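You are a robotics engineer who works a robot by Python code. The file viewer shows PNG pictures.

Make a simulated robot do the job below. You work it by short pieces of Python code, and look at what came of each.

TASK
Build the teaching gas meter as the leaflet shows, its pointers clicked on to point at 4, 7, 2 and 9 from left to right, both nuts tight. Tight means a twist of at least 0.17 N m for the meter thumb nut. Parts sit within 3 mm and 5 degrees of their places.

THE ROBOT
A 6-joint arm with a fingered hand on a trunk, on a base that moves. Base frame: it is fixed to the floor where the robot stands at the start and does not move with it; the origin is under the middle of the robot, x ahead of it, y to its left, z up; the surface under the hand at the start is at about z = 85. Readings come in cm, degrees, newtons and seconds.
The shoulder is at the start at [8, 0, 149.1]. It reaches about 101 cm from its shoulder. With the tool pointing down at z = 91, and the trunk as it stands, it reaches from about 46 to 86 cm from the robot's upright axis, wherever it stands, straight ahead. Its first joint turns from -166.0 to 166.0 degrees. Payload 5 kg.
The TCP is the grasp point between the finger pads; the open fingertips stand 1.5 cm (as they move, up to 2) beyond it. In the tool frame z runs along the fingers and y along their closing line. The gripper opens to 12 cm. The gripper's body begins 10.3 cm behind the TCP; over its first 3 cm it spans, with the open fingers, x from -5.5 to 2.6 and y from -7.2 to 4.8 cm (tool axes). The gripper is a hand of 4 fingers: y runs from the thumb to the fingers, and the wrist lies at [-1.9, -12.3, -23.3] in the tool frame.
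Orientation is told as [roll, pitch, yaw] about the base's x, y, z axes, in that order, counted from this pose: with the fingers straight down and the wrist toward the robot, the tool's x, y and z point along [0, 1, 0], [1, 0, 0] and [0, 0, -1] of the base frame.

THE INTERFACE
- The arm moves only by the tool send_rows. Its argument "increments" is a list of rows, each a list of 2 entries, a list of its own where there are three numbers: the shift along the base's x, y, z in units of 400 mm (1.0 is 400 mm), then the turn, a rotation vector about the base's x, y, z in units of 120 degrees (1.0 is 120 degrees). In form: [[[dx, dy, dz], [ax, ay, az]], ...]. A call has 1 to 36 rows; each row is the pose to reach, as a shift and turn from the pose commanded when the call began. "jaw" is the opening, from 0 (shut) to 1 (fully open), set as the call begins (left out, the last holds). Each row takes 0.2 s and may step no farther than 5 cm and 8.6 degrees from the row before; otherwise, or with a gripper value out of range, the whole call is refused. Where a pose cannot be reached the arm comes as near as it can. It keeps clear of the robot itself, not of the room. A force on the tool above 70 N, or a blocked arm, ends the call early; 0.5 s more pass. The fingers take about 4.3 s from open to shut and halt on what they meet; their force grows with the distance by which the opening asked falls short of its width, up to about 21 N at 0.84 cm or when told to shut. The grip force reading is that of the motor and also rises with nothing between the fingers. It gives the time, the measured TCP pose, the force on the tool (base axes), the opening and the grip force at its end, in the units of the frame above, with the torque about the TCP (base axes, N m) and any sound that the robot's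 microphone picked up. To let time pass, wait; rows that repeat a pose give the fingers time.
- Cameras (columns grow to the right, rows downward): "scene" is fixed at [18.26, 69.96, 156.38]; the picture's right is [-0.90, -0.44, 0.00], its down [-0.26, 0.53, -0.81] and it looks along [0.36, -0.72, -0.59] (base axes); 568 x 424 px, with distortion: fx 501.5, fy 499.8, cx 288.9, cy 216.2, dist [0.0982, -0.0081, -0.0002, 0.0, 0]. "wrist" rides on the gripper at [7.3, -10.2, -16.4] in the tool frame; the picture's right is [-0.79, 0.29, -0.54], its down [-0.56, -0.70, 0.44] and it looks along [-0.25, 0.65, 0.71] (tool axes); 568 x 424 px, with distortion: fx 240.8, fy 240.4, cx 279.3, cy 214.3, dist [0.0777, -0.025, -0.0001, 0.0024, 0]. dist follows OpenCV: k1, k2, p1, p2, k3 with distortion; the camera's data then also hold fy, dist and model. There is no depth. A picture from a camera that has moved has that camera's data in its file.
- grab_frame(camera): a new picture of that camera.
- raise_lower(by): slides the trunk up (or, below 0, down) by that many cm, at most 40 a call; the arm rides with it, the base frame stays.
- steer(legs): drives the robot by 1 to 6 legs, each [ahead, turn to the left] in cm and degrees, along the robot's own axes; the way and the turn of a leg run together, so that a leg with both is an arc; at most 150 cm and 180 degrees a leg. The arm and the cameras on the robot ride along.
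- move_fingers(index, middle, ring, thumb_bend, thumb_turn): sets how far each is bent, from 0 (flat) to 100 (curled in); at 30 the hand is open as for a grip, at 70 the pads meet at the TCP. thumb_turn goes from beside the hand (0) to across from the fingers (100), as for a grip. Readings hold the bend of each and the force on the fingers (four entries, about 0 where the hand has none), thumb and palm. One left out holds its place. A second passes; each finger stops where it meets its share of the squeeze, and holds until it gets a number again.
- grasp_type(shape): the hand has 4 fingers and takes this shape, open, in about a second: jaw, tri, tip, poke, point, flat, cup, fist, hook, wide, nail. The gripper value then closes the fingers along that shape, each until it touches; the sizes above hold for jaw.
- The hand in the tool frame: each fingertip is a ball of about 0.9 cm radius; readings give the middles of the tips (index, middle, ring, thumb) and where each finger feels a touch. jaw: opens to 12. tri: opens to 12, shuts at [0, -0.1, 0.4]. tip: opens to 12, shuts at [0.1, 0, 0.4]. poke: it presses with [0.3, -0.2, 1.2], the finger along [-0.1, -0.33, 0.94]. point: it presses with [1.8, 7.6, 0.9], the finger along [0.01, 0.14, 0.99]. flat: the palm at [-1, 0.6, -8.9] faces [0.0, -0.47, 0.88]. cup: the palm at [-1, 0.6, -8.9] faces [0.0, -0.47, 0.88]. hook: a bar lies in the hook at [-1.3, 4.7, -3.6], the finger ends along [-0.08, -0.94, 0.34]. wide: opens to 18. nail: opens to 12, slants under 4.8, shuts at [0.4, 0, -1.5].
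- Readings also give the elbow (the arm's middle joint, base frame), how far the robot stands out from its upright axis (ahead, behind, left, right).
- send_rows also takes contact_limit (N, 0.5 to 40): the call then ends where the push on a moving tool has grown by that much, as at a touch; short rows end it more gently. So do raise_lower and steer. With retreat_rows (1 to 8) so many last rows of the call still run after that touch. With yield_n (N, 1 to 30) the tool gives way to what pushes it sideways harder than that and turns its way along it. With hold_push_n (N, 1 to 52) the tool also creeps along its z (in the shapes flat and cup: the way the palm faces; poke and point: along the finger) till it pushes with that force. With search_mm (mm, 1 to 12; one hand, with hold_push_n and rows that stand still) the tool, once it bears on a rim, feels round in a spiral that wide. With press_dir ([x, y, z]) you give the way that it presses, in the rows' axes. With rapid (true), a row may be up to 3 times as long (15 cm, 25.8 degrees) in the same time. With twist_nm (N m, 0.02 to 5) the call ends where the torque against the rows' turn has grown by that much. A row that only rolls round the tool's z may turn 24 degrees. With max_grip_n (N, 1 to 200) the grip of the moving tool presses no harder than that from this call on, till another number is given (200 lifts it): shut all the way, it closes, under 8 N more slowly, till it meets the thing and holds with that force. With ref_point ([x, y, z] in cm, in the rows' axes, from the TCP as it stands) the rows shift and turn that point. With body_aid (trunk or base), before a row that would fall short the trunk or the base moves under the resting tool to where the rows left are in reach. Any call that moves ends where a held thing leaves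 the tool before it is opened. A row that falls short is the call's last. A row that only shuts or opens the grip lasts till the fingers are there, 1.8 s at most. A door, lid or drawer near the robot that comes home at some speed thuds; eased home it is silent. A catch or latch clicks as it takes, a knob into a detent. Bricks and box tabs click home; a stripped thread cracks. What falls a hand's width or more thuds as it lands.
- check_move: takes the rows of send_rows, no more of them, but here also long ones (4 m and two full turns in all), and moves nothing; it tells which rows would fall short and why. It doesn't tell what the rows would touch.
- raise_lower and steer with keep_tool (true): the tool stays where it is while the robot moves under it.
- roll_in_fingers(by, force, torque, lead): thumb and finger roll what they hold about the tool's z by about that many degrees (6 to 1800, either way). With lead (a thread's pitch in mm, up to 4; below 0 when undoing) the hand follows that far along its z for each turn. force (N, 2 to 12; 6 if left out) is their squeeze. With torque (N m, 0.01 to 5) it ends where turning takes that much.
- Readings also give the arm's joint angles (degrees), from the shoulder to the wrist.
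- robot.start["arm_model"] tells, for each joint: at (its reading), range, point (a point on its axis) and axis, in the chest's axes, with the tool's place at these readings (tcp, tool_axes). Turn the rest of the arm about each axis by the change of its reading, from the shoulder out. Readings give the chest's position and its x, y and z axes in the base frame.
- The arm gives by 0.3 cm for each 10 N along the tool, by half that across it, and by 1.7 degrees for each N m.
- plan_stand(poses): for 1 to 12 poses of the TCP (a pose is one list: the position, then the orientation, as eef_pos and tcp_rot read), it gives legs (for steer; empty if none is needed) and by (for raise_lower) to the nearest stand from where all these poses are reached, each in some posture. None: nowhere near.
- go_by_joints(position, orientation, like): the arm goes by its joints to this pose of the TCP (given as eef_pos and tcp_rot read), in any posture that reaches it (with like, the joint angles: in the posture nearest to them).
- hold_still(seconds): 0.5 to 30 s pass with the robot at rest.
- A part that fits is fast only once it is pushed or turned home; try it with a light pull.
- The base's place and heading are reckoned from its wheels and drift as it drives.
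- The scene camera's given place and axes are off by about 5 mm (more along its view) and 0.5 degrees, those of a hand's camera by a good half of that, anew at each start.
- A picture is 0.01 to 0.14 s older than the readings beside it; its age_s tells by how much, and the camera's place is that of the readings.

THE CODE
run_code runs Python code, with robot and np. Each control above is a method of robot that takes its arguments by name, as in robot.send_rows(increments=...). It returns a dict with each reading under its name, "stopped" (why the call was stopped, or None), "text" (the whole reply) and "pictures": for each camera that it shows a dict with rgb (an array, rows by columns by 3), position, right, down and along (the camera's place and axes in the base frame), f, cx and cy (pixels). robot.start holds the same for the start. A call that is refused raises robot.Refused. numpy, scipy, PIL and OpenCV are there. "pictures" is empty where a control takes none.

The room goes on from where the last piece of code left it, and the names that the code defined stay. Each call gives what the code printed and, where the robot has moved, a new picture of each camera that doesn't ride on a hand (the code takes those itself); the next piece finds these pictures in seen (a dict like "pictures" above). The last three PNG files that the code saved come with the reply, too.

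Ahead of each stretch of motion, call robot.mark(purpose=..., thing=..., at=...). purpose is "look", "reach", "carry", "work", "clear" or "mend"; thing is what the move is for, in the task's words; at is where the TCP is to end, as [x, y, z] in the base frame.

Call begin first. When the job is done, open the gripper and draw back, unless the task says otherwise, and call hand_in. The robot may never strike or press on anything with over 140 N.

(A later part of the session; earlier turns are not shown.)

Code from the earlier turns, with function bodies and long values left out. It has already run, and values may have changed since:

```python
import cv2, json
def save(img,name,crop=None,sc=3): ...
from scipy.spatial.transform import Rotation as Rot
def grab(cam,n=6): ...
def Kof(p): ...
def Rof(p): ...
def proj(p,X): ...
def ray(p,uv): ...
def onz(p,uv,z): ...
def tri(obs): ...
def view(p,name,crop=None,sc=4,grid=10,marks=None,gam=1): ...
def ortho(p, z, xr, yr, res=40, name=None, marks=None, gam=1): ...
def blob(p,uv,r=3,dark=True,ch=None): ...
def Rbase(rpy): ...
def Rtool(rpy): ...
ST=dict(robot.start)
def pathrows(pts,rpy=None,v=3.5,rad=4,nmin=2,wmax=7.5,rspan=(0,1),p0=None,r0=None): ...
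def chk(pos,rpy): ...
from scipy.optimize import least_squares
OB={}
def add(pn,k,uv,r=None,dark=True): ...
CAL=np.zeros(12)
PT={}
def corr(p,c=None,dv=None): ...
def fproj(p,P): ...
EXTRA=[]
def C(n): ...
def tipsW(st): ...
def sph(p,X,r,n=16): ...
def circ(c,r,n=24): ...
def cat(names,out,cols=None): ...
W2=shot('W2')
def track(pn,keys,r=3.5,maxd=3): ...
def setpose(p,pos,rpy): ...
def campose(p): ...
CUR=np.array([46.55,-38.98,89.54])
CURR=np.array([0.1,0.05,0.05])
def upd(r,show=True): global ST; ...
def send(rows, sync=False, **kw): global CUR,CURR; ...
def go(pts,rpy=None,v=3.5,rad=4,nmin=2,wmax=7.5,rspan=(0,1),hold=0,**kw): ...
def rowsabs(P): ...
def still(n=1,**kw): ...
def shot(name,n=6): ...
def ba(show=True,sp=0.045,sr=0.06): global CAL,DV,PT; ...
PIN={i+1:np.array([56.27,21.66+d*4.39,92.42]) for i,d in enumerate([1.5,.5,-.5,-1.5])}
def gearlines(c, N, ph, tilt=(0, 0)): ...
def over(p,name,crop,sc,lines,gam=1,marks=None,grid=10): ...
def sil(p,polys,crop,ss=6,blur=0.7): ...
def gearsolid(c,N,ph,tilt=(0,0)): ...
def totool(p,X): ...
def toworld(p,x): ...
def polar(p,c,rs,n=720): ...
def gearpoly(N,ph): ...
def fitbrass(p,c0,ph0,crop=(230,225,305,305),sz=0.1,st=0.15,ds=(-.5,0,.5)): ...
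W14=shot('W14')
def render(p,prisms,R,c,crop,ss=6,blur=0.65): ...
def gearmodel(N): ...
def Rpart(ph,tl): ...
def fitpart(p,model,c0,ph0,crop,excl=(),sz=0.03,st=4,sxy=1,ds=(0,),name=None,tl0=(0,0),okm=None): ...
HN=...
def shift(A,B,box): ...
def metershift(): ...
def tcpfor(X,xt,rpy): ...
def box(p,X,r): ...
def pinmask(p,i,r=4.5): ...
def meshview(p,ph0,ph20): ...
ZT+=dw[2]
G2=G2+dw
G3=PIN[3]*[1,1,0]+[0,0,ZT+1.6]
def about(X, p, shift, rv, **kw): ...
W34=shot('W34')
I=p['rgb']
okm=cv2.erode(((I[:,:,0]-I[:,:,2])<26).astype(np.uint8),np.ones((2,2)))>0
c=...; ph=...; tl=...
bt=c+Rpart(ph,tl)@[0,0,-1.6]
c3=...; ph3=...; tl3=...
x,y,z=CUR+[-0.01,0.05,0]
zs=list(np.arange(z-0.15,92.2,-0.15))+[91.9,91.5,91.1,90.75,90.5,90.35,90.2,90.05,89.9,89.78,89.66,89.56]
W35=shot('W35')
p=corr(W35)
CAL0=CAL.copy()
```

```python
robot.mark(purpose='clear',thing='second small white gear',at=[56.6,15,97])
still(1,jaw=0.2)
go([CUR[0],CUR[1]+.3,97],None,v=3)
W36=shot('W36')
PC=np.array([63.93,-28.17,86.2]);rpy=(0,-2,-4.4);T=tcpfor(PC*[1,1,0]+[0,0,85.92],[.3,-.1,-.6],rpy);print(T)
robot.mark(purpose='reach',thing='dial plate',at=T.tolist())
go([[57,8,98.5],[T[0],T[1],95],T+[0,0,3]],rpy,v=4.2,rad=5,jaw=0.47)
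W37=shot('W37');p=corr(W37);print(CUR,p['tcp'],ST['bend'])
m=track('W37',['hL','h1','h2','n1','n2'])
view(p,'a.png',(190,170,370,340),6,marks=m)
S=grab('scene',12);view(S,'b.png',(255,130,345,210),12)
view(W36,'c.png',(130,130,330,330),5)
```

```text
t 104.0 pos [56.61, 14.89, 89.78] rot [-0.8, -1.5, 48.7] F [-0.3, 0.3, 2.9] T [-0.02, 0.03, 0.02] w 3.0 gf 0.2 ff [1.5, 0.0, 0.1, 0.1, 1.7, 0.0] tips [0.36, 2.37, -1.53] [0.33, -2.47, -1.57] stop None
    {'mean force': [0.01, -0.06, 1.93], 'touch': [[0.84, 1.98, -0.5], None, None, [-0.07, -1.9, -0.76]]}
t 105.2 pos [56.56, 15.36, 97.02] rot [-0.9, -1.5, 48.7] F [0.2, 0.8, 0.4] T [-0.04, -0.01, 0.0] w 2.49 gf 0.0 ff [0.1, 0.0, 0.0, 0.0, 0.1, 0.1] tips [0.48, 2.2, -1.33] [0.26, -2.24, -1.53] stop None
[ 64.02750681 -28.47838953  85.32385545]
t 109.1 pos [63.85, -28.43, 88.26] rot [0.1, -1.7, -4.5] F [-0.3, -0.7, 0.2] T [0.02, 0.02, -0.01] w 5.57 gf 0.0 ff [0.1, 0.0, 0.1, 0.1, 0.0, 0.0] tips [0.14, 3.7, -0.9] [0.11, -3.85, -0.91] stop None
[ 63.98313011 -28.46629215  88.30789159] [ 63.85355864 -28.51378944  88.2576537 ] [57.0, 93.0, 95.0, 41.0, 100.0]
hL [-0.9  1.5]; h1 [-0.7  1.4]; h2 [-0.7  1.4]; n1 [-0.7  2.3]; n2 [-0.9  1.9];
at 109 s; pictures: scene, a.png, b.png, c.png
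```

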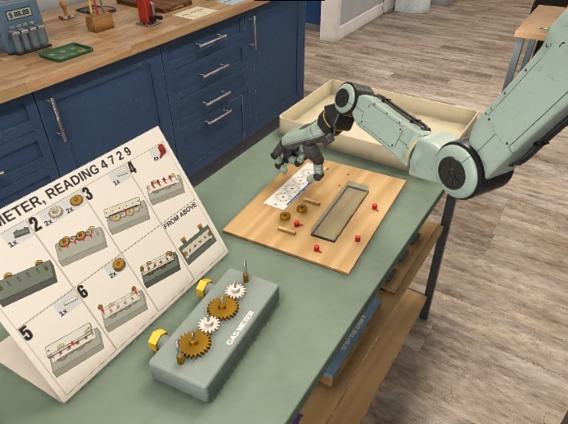

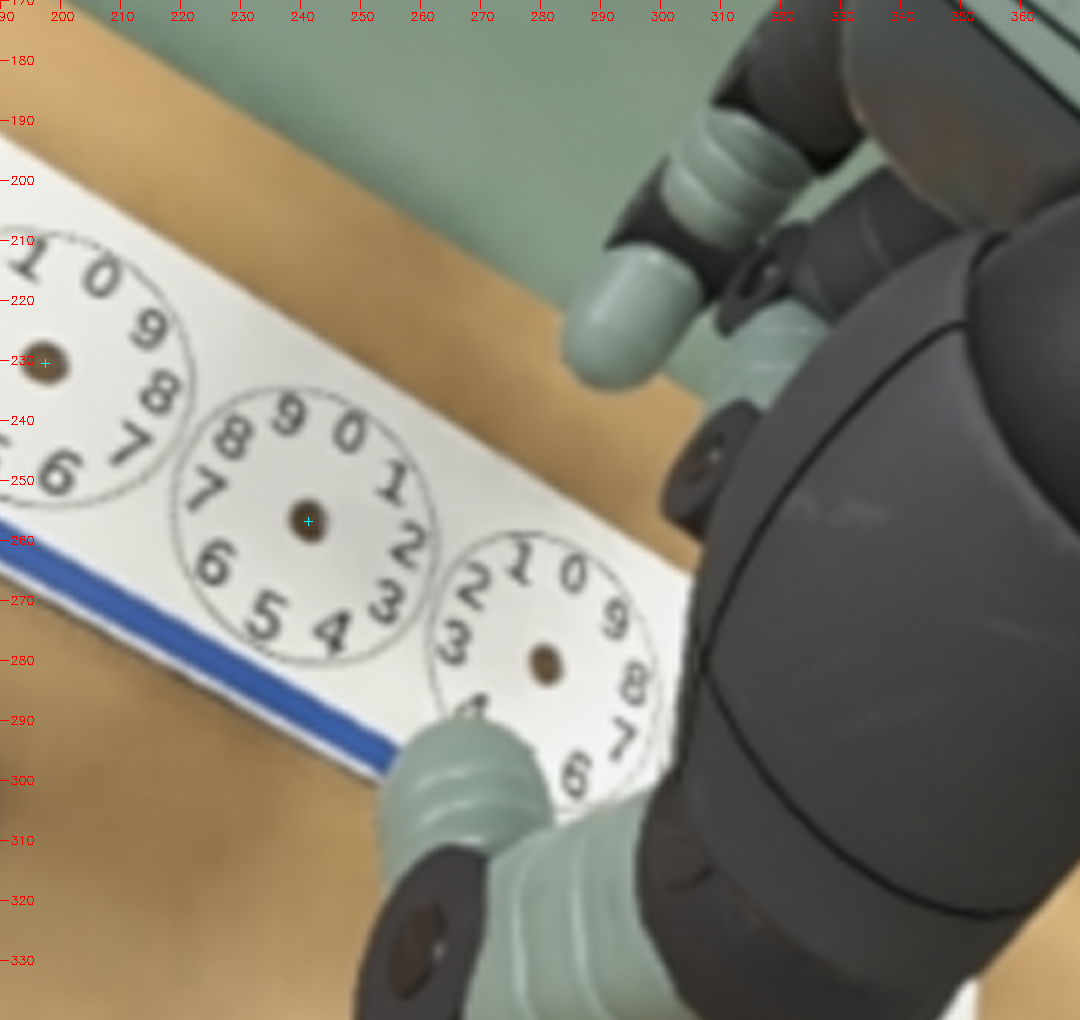

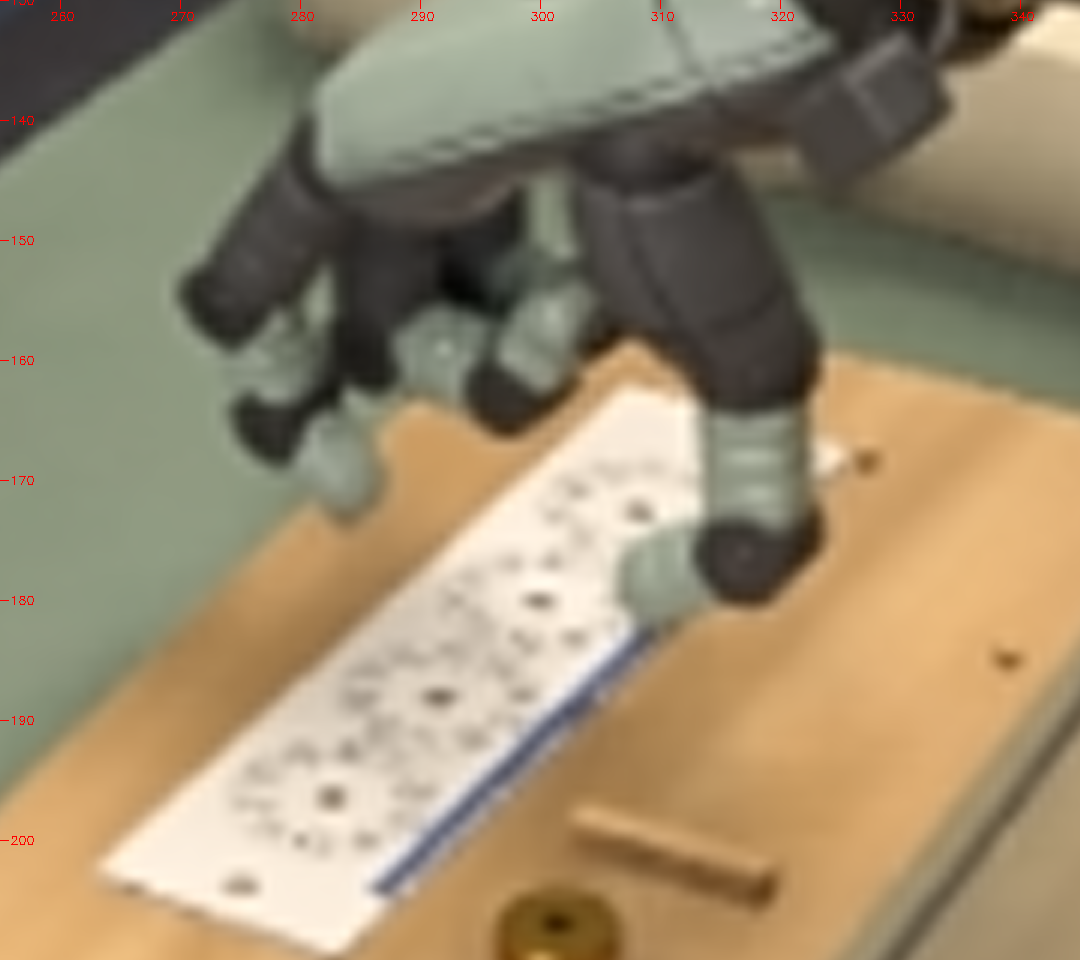

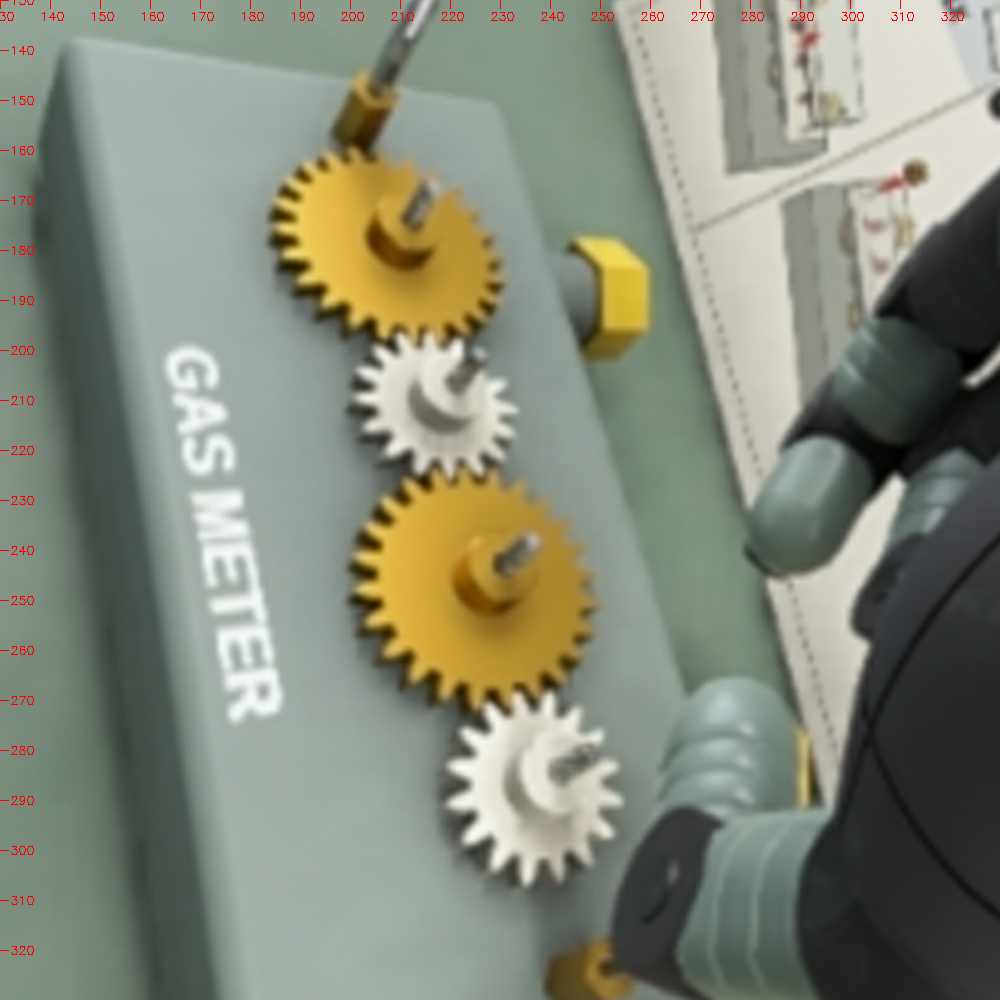

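```python
go([63.93,-28.37,86.05],rpy,v=1.2,jaw=0.432)
still(4,hold_push_n=6)
W38=shot('W38');p=corr(W38);print(CUR,p['tcp'],ST['bend'])
m=track('W38',['hL','h1','h2','n1','n2'])
view(p,'a.png',(210,170,370,340),6,marks=m)
S=grab('scene',12);view(S,'b.png',(255,130,345,210),12)
```

```text
t 110.2 pos [64.0, -28.37, 86.08] rot [0.1, -1.7, -4.5] F [0.8, -0.1, 0.6] T [-0.05, 0.01, -0.03] w 5.33 gf 0.1 ff [0.8, 0.0, 0.0, 0.1, 0.6, 0.1] tips [0.23, 3.27, -0.95] [0.14, -3.44, -1.18] stop None
    {'touch': [[-0.09, 3.01, -0.04], None, None, [-0.37, -2.85, -0.13]]}
t 111.4 pos [63.89, -28.52, 85.74] rot [0.0, -1.7, -4.6] F [-2.0, 0.2, 8.2] T [0.01, 0.23, 0.0] w 5.13 gf 0.1 ff [0.1, 0.1, 0.1, 0.0, 7.4, 0.0] tips [0.14, 3.5, -1.2] [0.1, -3.56, -1.44] stop None
    {'mean force': [-0.86, -0.23, 3.69], 'touch': [None, None, None, [-0.29, -2.98, -0.28]]}
[ 63.93375 -28.445    85.494  ] [ 63.89148683 -28.54691119  85.74792152] [60.0, 93.0, 95.0, 42.0, 100.0]
hL [0.1 0.3]; h1 [-0.   0.3]; h2 [-0.   0.4]; n1 [0.7 0.6]; n2 [ 0.3 -0.1];
at 111 s; pictures: scene, a.png, b.png
```

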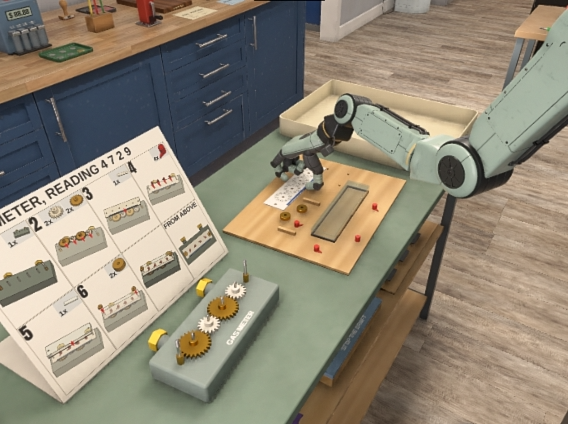

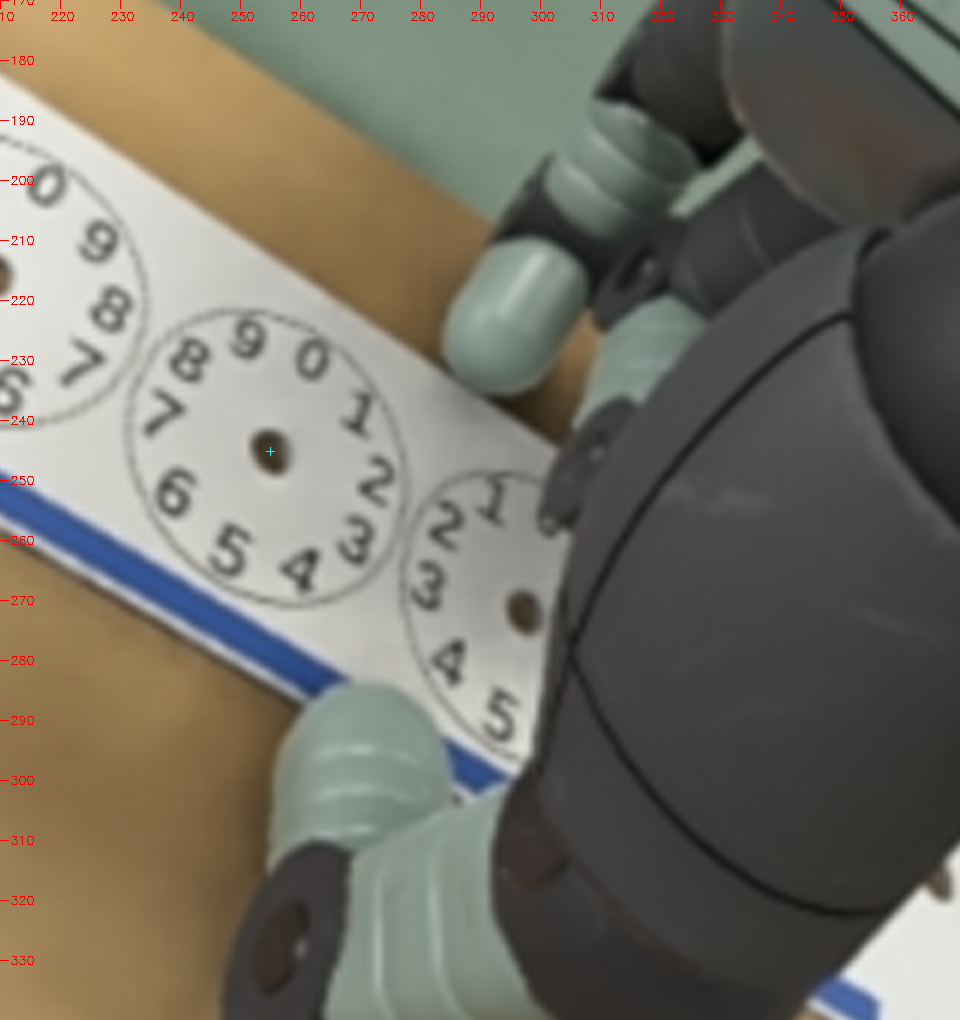

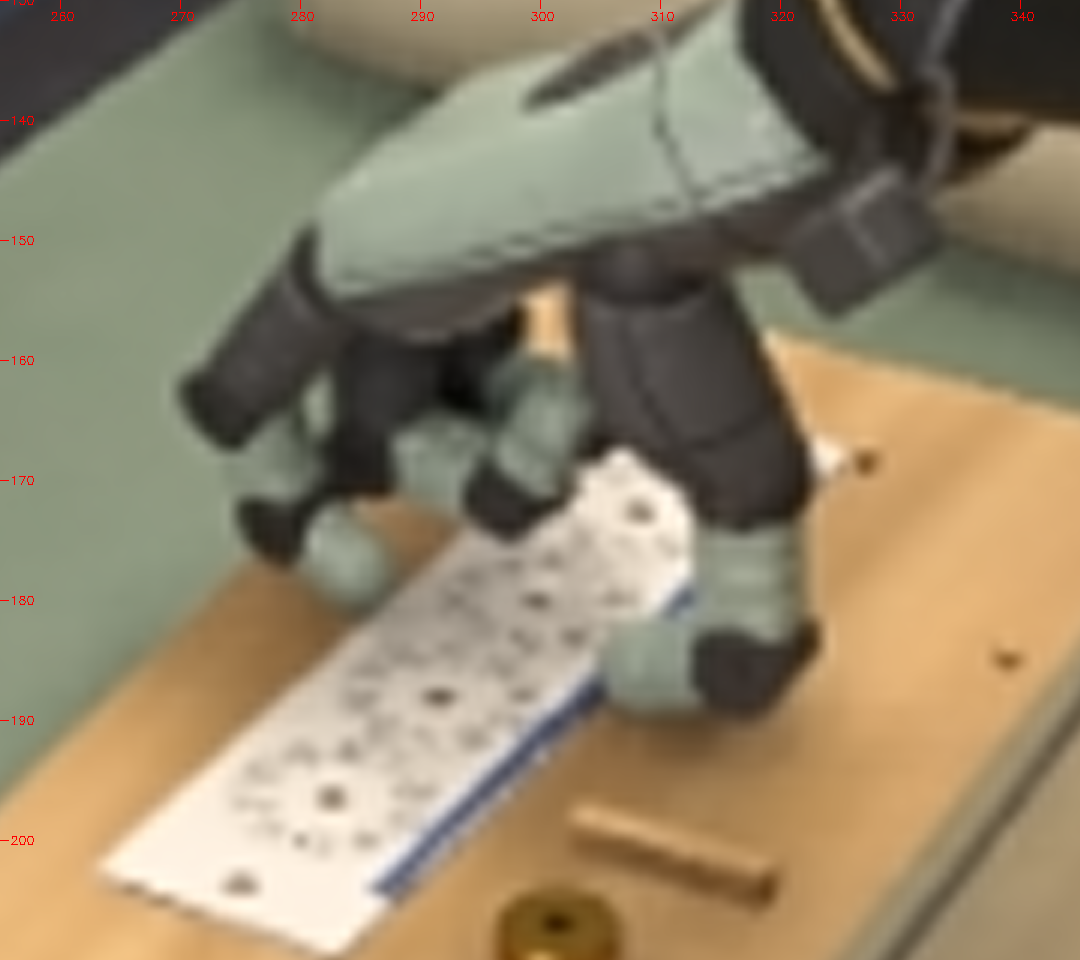

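```python
send([[[0,0.04/40*k,0],[0,a/120,0]] for a,k in((1,1),(1.9,2),(1.9,2))],hold_push_n=6,ref_point=[-3,0,0.2])
still(2,jaw=0,max_grip_n=7,hold_push_n=5)
W39=shot('W39');p=corr(W39);print(CUR,p['tcp'],ST['bend'])
view(p,'a.png',(210,170,370,340),6,marks=fproj(p,[PT[k] for k in PT if k[0]=='h']))
S=grab('scene',12);view(S,'b.png',(255,130,345,210),12)
```

```text
t 112.2 pos [64.02, -28.48, 85.63] rot [-0.2, -0.1, -4.4] F [-1.2, -0.8, 5.7] T [-0.04, 0.1, 0.0] w 5.13 gf 0.0 ff [1.5, 0.0, 0.0, 0.0, 5.3, 0.0] tips [0.14, 3.5, -1.2] [0.12, -3.61, -1.32] stop None
    {'touch': [[0.62, 3.2, -0.17], None, None, [-0.29, -3.01, -0.23]]}
t 113.7 pos [64.08, -28.35, 85.56] rot [-0.1, -0.4, -4.7] F [2.0, 1.0, 4.6] T [0.01, -0.05, -0.08] w 5.03 gf 6.9 ff [8.8, 0.1, 0.0, 0.0, 6.5, 0.0] tips [0.23, 3.42, -1.27] [0.28, -3.39, -1.38] stop None
    {'mean force': [0.57, 0.05, 5.54], 'touch': [[-0.11, 2.95, -0.51], None, None, [-0.24, -2.86, -0.36]]}
[ 64.0134375 -28.38625    85.44925  ] [ 64.04823014 -28.36259388  85.62218742] [62.0, 99.0, 100.0, 42.0, 100.0]
at 114 s; pictures: scene, a.png, b.png
```

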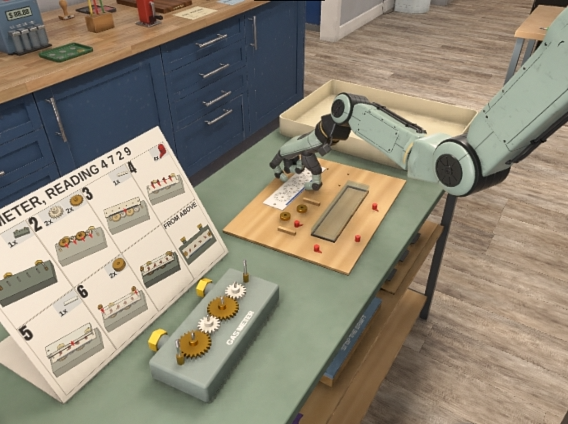

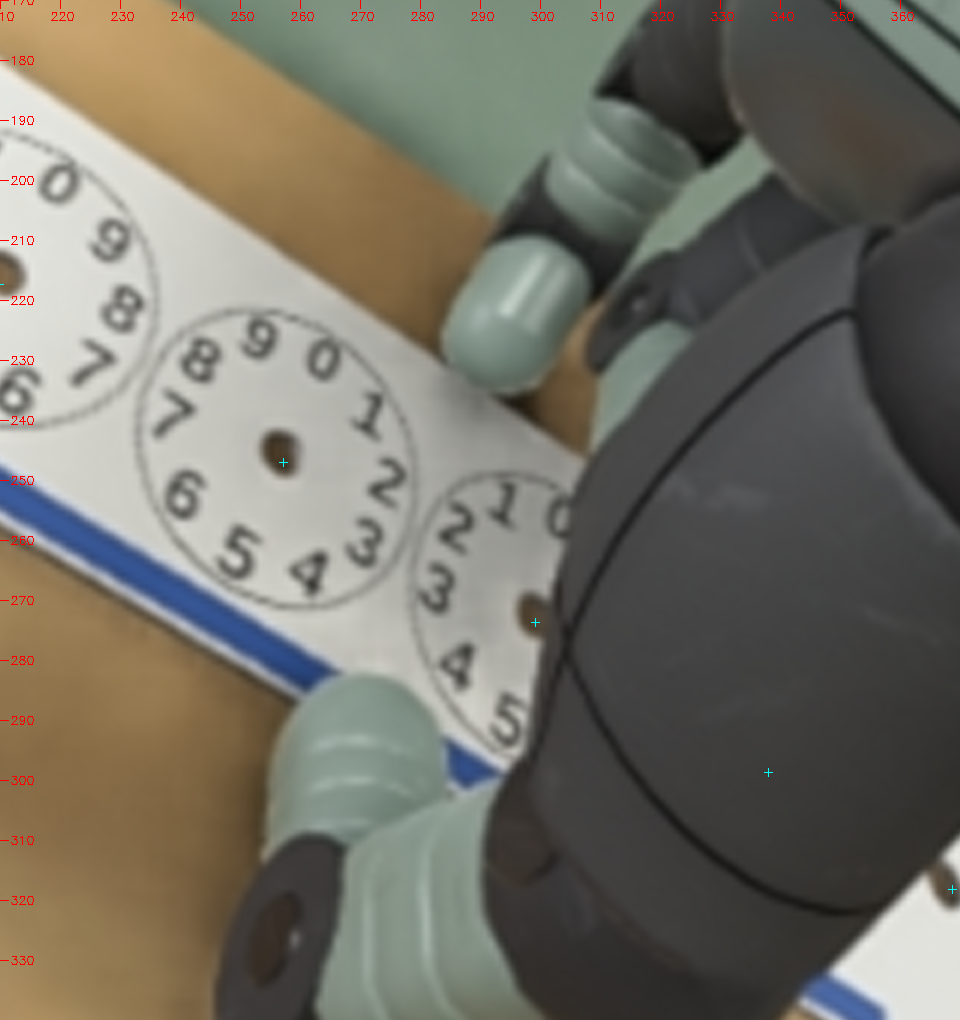

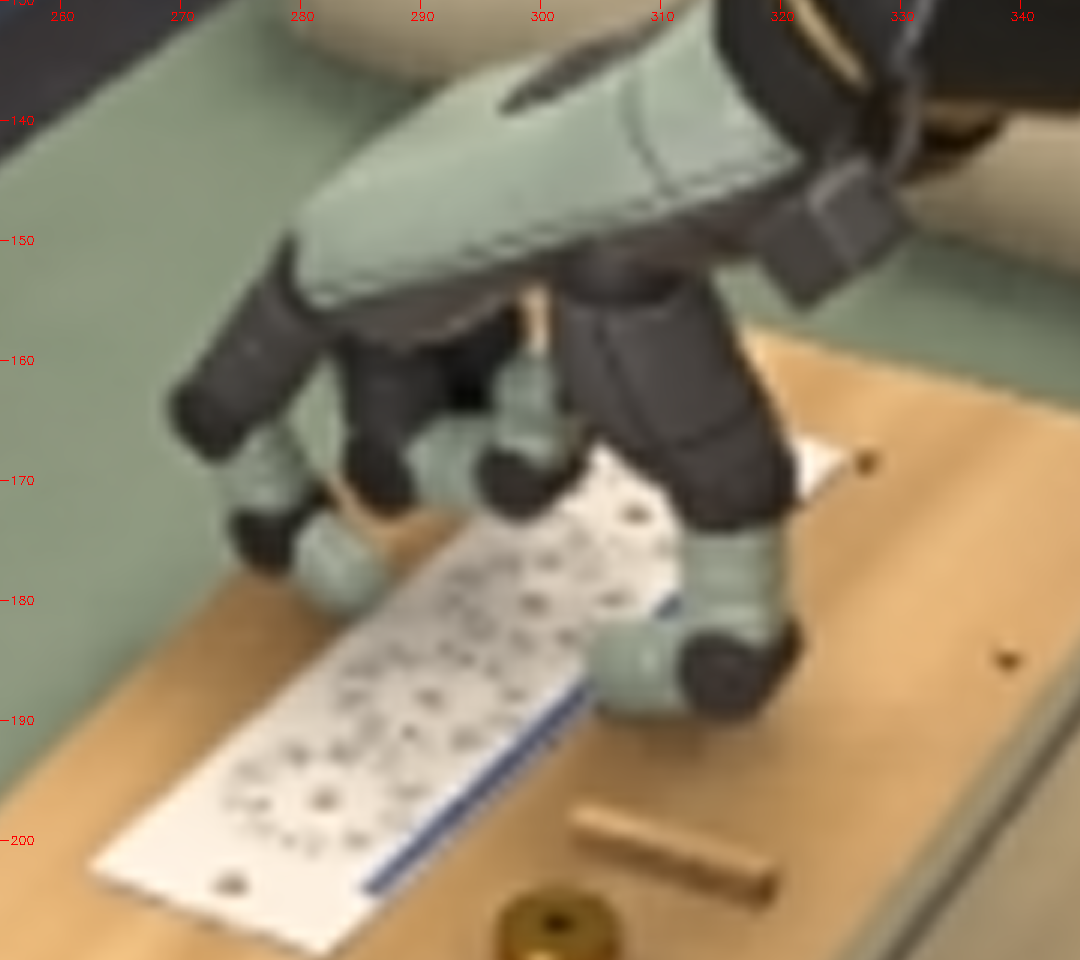

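```python
robot.mark(purpose='carry',thing='dial plate',at=[56,21.5,91])
send(rowsabs([CUR+[0,0,d] for d in(0.2,0.5,0.9,1.3,1.7,1.9)]))
W40=shot('W40');p=corr(W40);print(CUR,p['tcp'],ST['bend'])
view(p,'a.png',(130,150,400,360),4.5,marks=fproj(p,[PT[k]+[0.12,0,p['tcp'][2]-85.6] for k in PT if k[0]=='h']))
S=grab('scene',12);view(S,'b.png',(255,130,345,215),11)
```

```text
t 115.2 pos [63.91, -28.33, 87.06] rot [0.0, 0.0, -4.6] F [-0.2, 0.7, -0.6] T [-0.02, 0.0, 0.02] w 5.06 gf 7.2 ff [5.5, 0.1, 0.0, 0.0, 5.5, 0.0] tips [0.23, 3.42, -1.27] [0.28, -3.39, -1.38] stop None
    {'touch': [[-0.4, 2.91, -0.49], None, None, [-0.28, -2.92, -0.38]]}
[ 63.98757812 -28.3721875   87.2769375 ] [ 63.90691822 -28.30659615  87.15190393] [62.0, 100.0, 100.0, 42.0, 100.0]
at 115 s; pictures: scene, a.png, b.png
```

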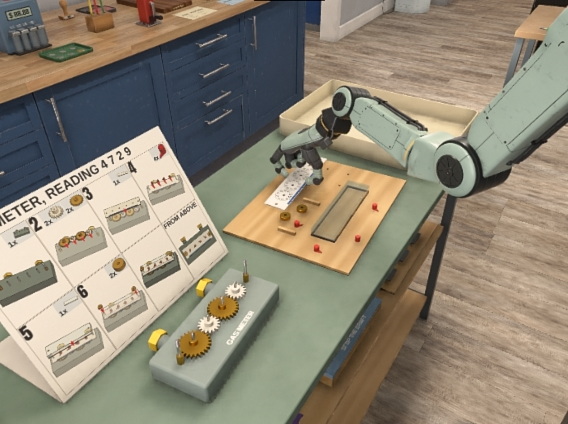

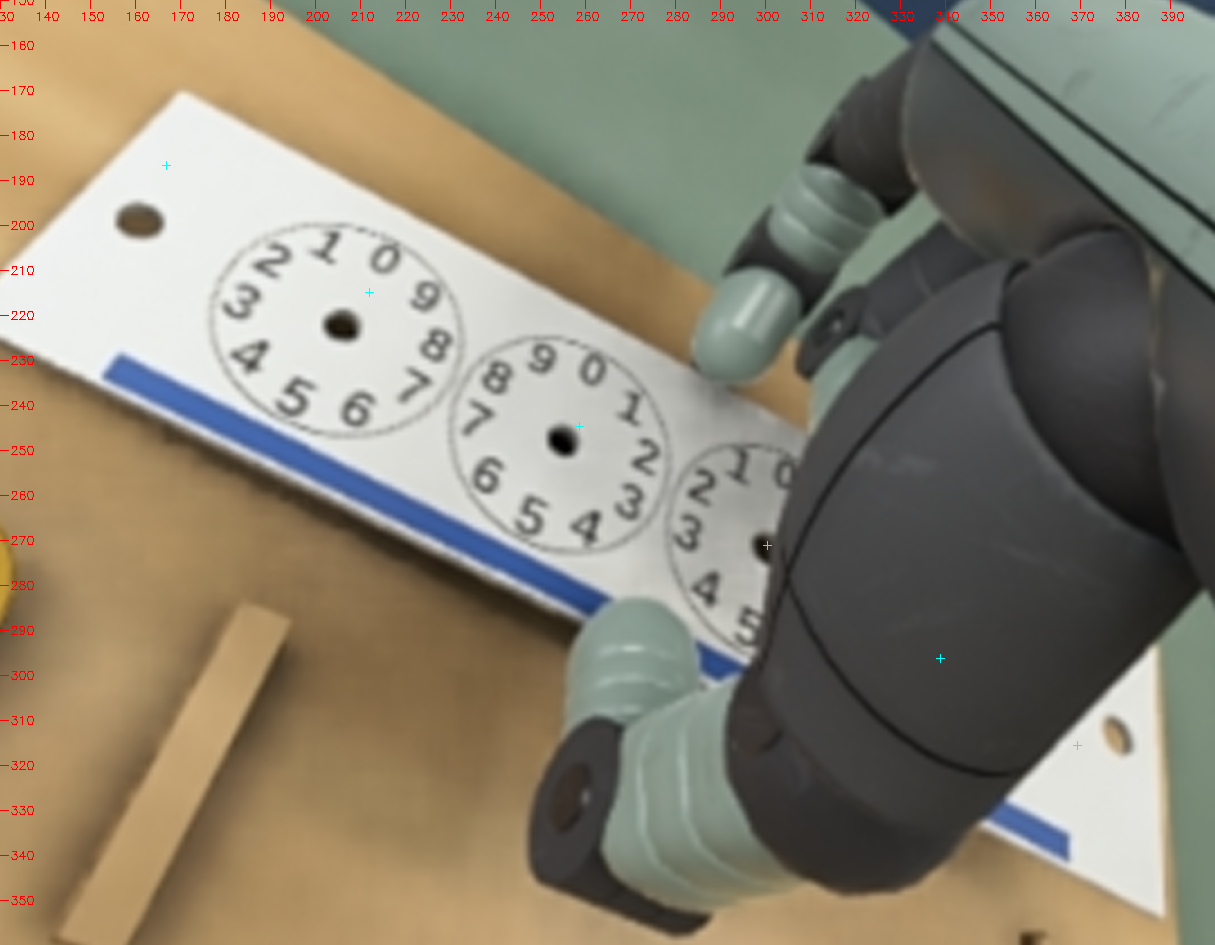

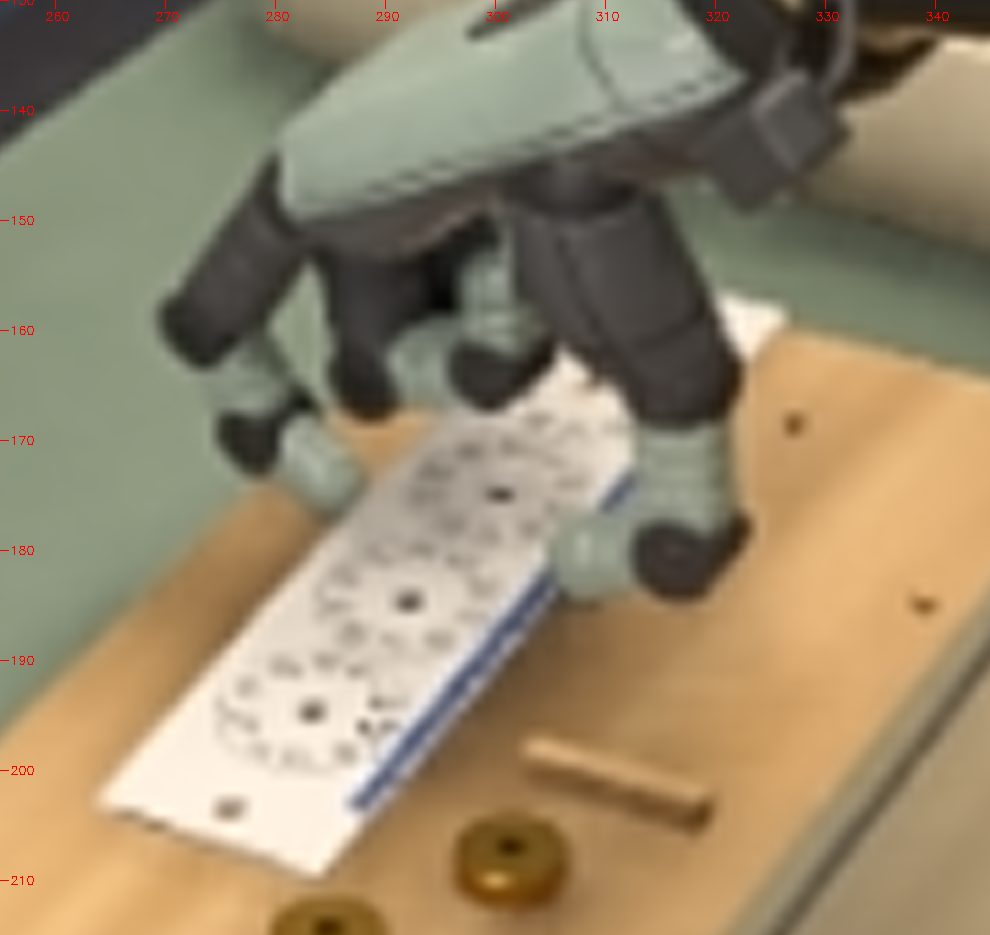

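```python
upd(robot.move_fingers(ring=80));print(ST['fingertips'],ST['bend'])
HP={'hL':10.28,'h1':6.59,'h2':2.195,'h3':-2.195,'h4':-6.59,'hR':-10.28}
W41=shot('W41');p=corr(W41)
view(p,'a.png',(120,150,400,360),4.5)
S=grab('scene',12);view(S,'b.png',(255,130,345,215),11)
```

```text
t 116.1 pos [63.93, -28.34, 87.06] rot [0.0, 0.0, -4.6] F [0.1, 1.1, -0.6] T [0.02, -0.01, 0.04] w 5.37 gf 5.7 ff [5.6, 0.1, 0.0, 0.0, 5.5, 0.0] tips [0.23, 3.42, -1.27] [0.28, -3.39, -1.38] stop None
    {'mean force': [-0.05, -0.09, -0.69], 'touch': [[-0.37, 2.88, -0.48], None, None, [-0.31, -2.87, -0.4]]}
[[0.23, 3.42, -1.27], [-1.09, -0.32, -6.93], [-3.38, -0.68, -7.28], [0.28, -3.39, -1.38]] [62.0, 100.0, 100.0, 42.0, 100.0]
at 116 s; pictures: scene, a.png, b.png
```

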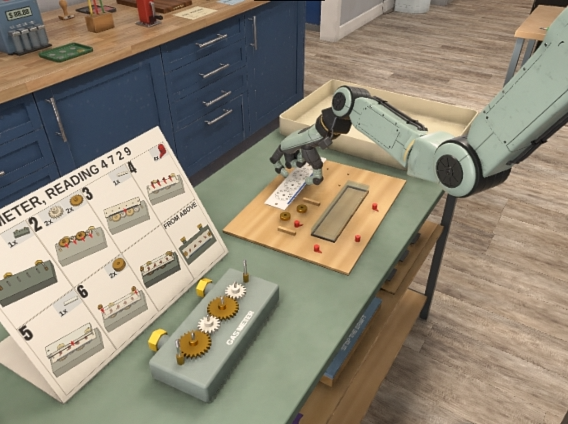

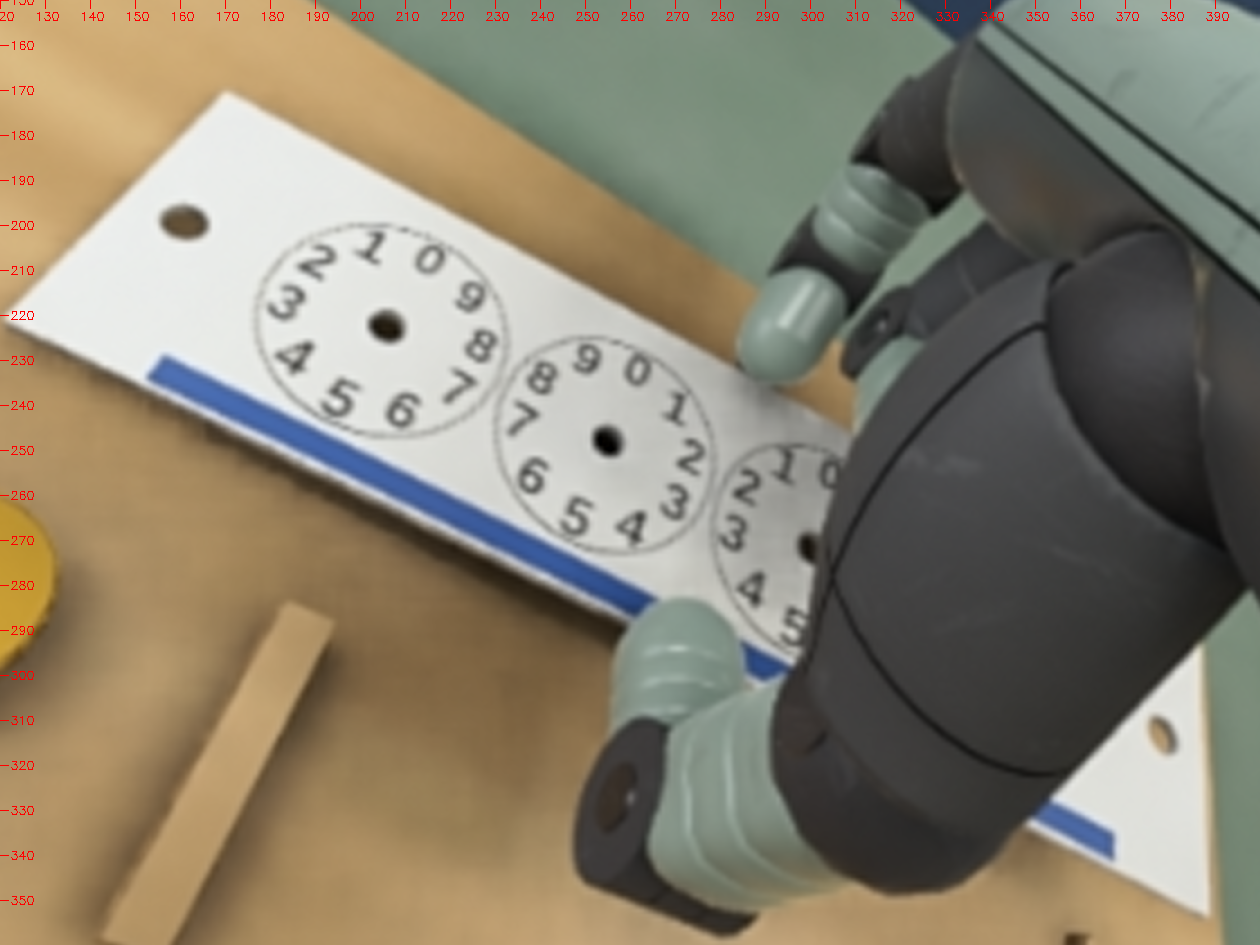

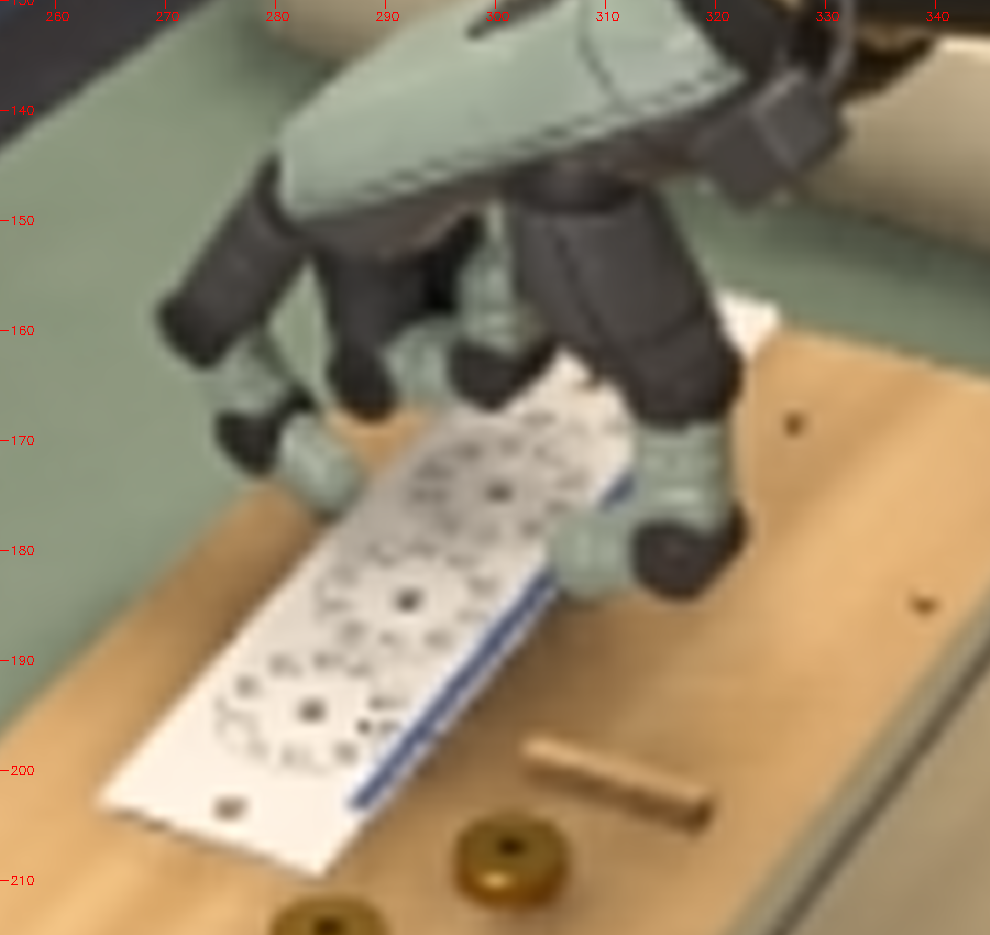

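```python
print(ST['text']);print(W40['st']['fingertips']);print(robot.check_move(increments=[[[0,0,0],[0,0,0]]])['text'])
```

```text
t: 116.1
eef_pos: [63.93, -28.34, 87.06]
tcp_rot: [0.0, 0.0, -4.6]
contact_force: [0.1, 1.1, -0.6]
mean force: [-0.05, -0.09, -0.69]
ft_torque: [0.02, -0.01, 0.04]
width: 5.37
grasp_force: 5.7
shape: fingers
bend: [62.0, 100.0, 100.0, 42.0, 100.0]
finger forces: [5.6, 0.1, 0.0, 0.0, 5.5, 0.0]
fingertips: [[0.23, 3.42, -1.27], [-1.09, -0.32, -6.93], [-3.38, -0.68, -7.28], [0.28, -3.39, -1.38]]
touch: [[-0.37, 2.88, -0.48], -, -, [-0.31, -2.87, -0.4]]
joint angles: [33.9, 21.1, 0.0, 71.9, 19.7, -61.2, -34.0]
elbow: [23.03, -10.15, 112.46]
trunk travel left (down, up): [-77.1, 6.9]
robot x, y, heading: [0.05, 0.17, -0.2]
stands out: [72.0, 29.6, 33.8, 35.1]
chest position: [0.05, -0.04, 149.16]
chest axes: [[1.0, 0.0, -0.0001], [0.0, 1.0, 0.0001], [0.0001, -0.0001, 1.0]]
[[0.23, 3.42, -1.27], [-1.09, -0.32, -6.93], [-3.32, -0.64, -7.84], [0.28, -3.39, -1.38]]
every row is in reach
fingertips at the last pose, as now bent (base frame): [[67.3, -28.4, 88.5], [63.5, -29.4, 94.1], [63.0, -31.6, 94.5], [60.5, -27.8, 88.6]]
at 116 s; pictures: scene
```

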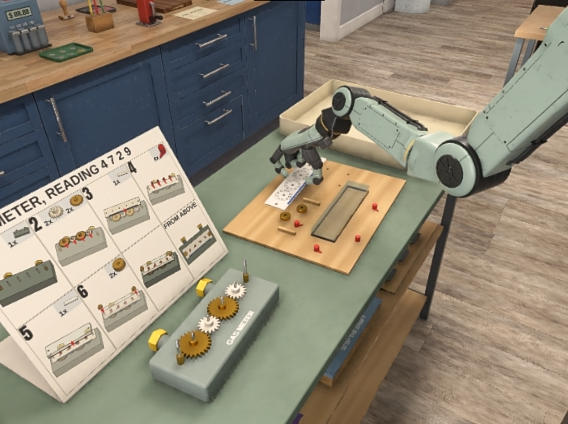

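```python
upd(robot.move_fingers(ring=78));print(ST['fingertips'],ST['bend'])
```

```text
t 117.0 pos [63.93, -28.34, 87.05] rot [0.0, 0.0, -4.6] F [0.2, -0.2, -0.7] T [0.02, -0.01, 0.02] w 5.37 gf 5.3 ff [5.5, 0.1, 0.0, 0.0, 5.5, 0.0] tips [0.23, 3.42, -1.27] [0.28, -3.39, -1.38] stop None
    {'mean force': [0.17, 0.23, -1.04], 'touch': [[-0.47, 2.89, -0.48], None, None, [-0.31, -2.91, -0.39]]}
[[0.23, 3.42, -1.27], [-1.09, -0.32, -6.93], [-3.41, -0.69, -6.82], [0.28, -3.39, -1.38]] [62.0, 100.0, 97.0, 42.0, 100.0]
at 117 s; pictures: scene
```

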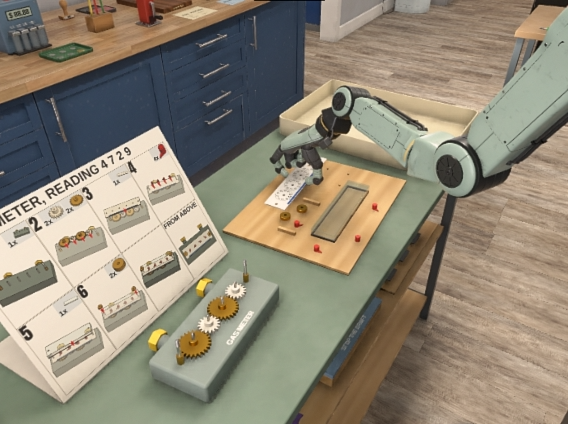

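```python
upd(robot.move_fingers(ring=66));print(ST['fingertips'],ST['bend'])
S=grab('scene',8);view(S,'b.png',(255,130,345,215),9)
```

```text
t 118.0 pos [63.93, -28.34, 87.05] rot [0.0, 0.0, -4.6] F [0.8, 0.4, -1.3] T [0.01, 0.0, 0.03] w 5.37 gf 5.7 ff [5.4, 0.0, 0.0, 0.1, 5.6, 0.1] tips [0.23, 3.42, -1.27] [0.28, -3.39, -1.38] stop None
    {'mean force': [-0.21, 0.14, -1.07], 'touch': [[-0.37, 2.97, -0.48], None, None, [-0.25, -2.91, -0.41]]}
[[0.23, 3.42, -1.27], [-1.09, -0.32, -6.93], [-3.35, -0.71, -6.33], [0.28, -3.39, -1.38]] [62.0, 100.0, 93.0, 42.0, 100.0]
at 118 s; pictures: scene, b.png
```

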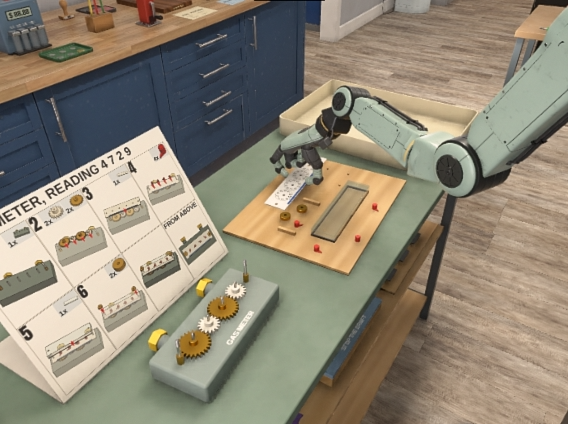

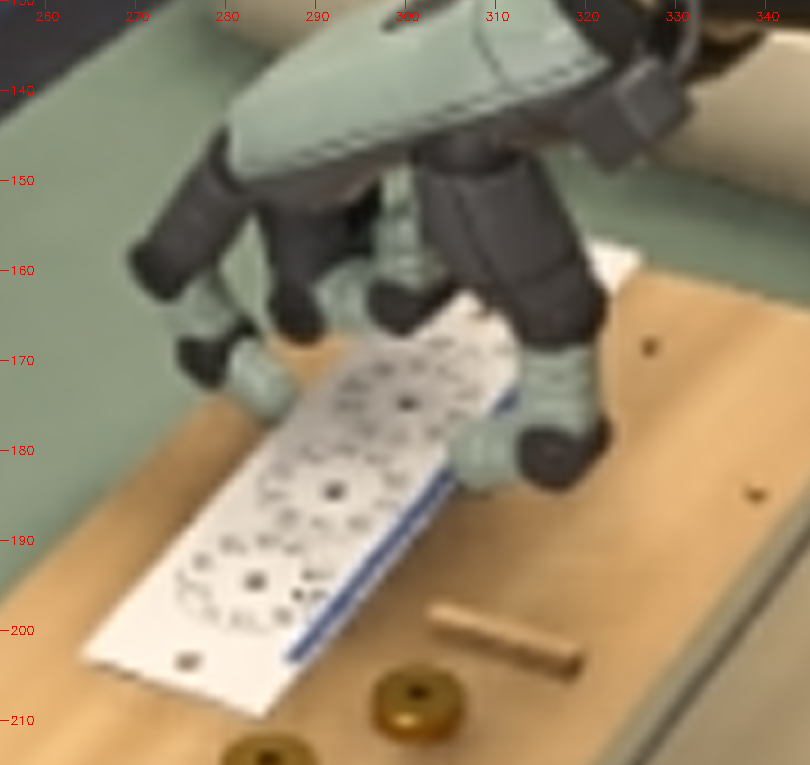

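```python
for i in range(9):
    upd(robot.move_fingers(ring=77),False);print(ST['t'],ST['fingertips'][2],ST['bend'],ST['finger forces'],ST.get('touch'))
    if ST['fingertips'][2][2]>-2.3 or ST['bend'][2]<=78 or ST['finger forces'][0]<3: break
def platepose(p,x0=None,keys=('hL','h1','h2','hR'),show=True):
    # pose in the tool frame: centre (3), rotation vector (3)
    x=np.array([.2,0,-.6,0,0,0.]) if x0 is None else np.array(x0,float)
    def pts(x,L): return np.array([toworld(p,x[:3]+Rot.from_rotvec(x[3:],degrees=True).apply(l)) for l in L])
    L=[[HP[k],0,0] for k in keys]
    U=np.array([blob(p,uv,9 if k=='hL' else 7) for k,uv in zip(keys,fproj(p,pts(x,L)))])
    s=least_squares(lambda y:np.r_[(fproj(p,pts(y,L))-U).ravel()/.15,(y[3]-x[3])/.5,(y[2]+.6)/.06],x)
    x=s.x;W=pts(x,[[10.28,0,0],[-10.28,0,0]])
    if show: print('plate',x.round(2),'res',(s.fun[:-2]*.15).round(2),'holes',W.round(2).tolist())
    return x,W,U
W42=shot('W42');p=corr(W42)
x,W,U=platepose(corr(W39));x,W,U=platepose(corr(W41),[.2,0,-.5,0,-7,0]);x,W,U=platepose(p,x)
view(p,'a.png',(120,150,400,360),4,marks=U)
S=grab('scene',8);view(S,'b.png',(255,130,345,215),9)
```

```text
118.9 [-3.25, -0.77, -5.85] [62.0, 100.0, 91.0, 42.0, 100.0] [5.5, 0.0, 0.1, 0.0, 5.5, 0.1] [[-0.35, 2.85, -0.43], None, None, [-0.32, -2.91, -0.37]]
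119.8 [-3.33, -0.92, -5.36] [62.0, 100.0, 90.0, 42.0, 100.0] [5.6, 0.1, 0.0, 0.0, 5.5, 0.1] [[-0.4, 2.85, -0.48], None, None, [-0.32, -2.94, -0.41]]
120.7 [-3.24, -1.04, -5.24] [62.0, 100.0, 89.0, 42.0, 100.0] [5.5, 0.1, 0.1, 0.0, 5.5, 0.0] [[-0.36, 2.89, -0.52], None, None, [-0.22, -2.95, -0.39]]
121.6 [-3.29, -1.12, -4.97] [62.0, 100.0, 88.0, 42.0, 100.0] [5.4, 0.0, 0.0, 0.0, 5.5, 0.0] [[-0.43, 2.95, -0.56], None, None, [-0.23, -2.9, -0.4]]
122.5 [-3.3, -1.2, -4.64] [62.0, 100.0, 87.0, 42.0, 100.0] [5.6, 0.0, 0.1, 0.0, 5.5, 0.0] [[-0.36, 2.93, -0.48], None, None, [-0.26, -2.91, -0.41]]
123.4 [-3.29, -1.14, -4.4] [62.0, 100.0, 86.0, 42.0, 100.0] [5.5, 0.0, 0.0, 0.0, 5.6, 0.0] [[-0.39, 2.8, -0.56], None, None, [-0.24, -2.83, -0.4]]
124.3 [-3.22, -1.25, -4.34] [62.0, 100.0, 86.0, 42.0, 100.0] [5.5, 0.1, 0.1, 0.0, 5.5, 0.1] [[-0.36, 2.95, -0.49], None, None, [-0.39, -2.88, -0.43]]
125.2 [-3.29, -1.34, -3.99] [62.0, 100.0, 85.0, 42.0, 100.0] [5.5, 0.0, 0.0, 0.0, 5.5, 0.1] [[-0.4, 2.91, -0.47], None, None, [-0.22, -2.94, -0.44]]
126.1 [-3.29, -1.32, -3.57] [62.0, 100.0, 84.0, 42.0, 100.0] [5.5, 0.0, 0.0, 0.0, 5.5, 0.0] [[-0.38, 2.78, -0.53], None, None, [-0.29, -2.91, -0.43]]
plate [ 0.29  0.63 -0.82 -0.   -3.99 -3.69] res [-1.6   3.65  0.14 -0.83  2.87 -5.45 -1.45  2.58] holes [[64.87, -17.87, 85.72], [64.52, -38.38, 87.18]]
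plate [ 0.21 -0.03 -0.44 -0.   -7.75 -0.65] res [-0.18  0.12  0.09 -0.08  0.15 -0.18  0.    0.11] holes [[64.61, -17.94, 86.21], [63.23, -38.27, 88.97]]
plate [ 0.21 -0.04 -0.46 -0.   -7.73 -0.63] res [-0.19  0.16  0.09 -0.09  0.16 -0.22 -0.02  0.12] holes [[64.6, -17.94, 86.23], [63.21, -38.27, 88.99]]
at 126 s; pictures: scene, a.png, b.png
```

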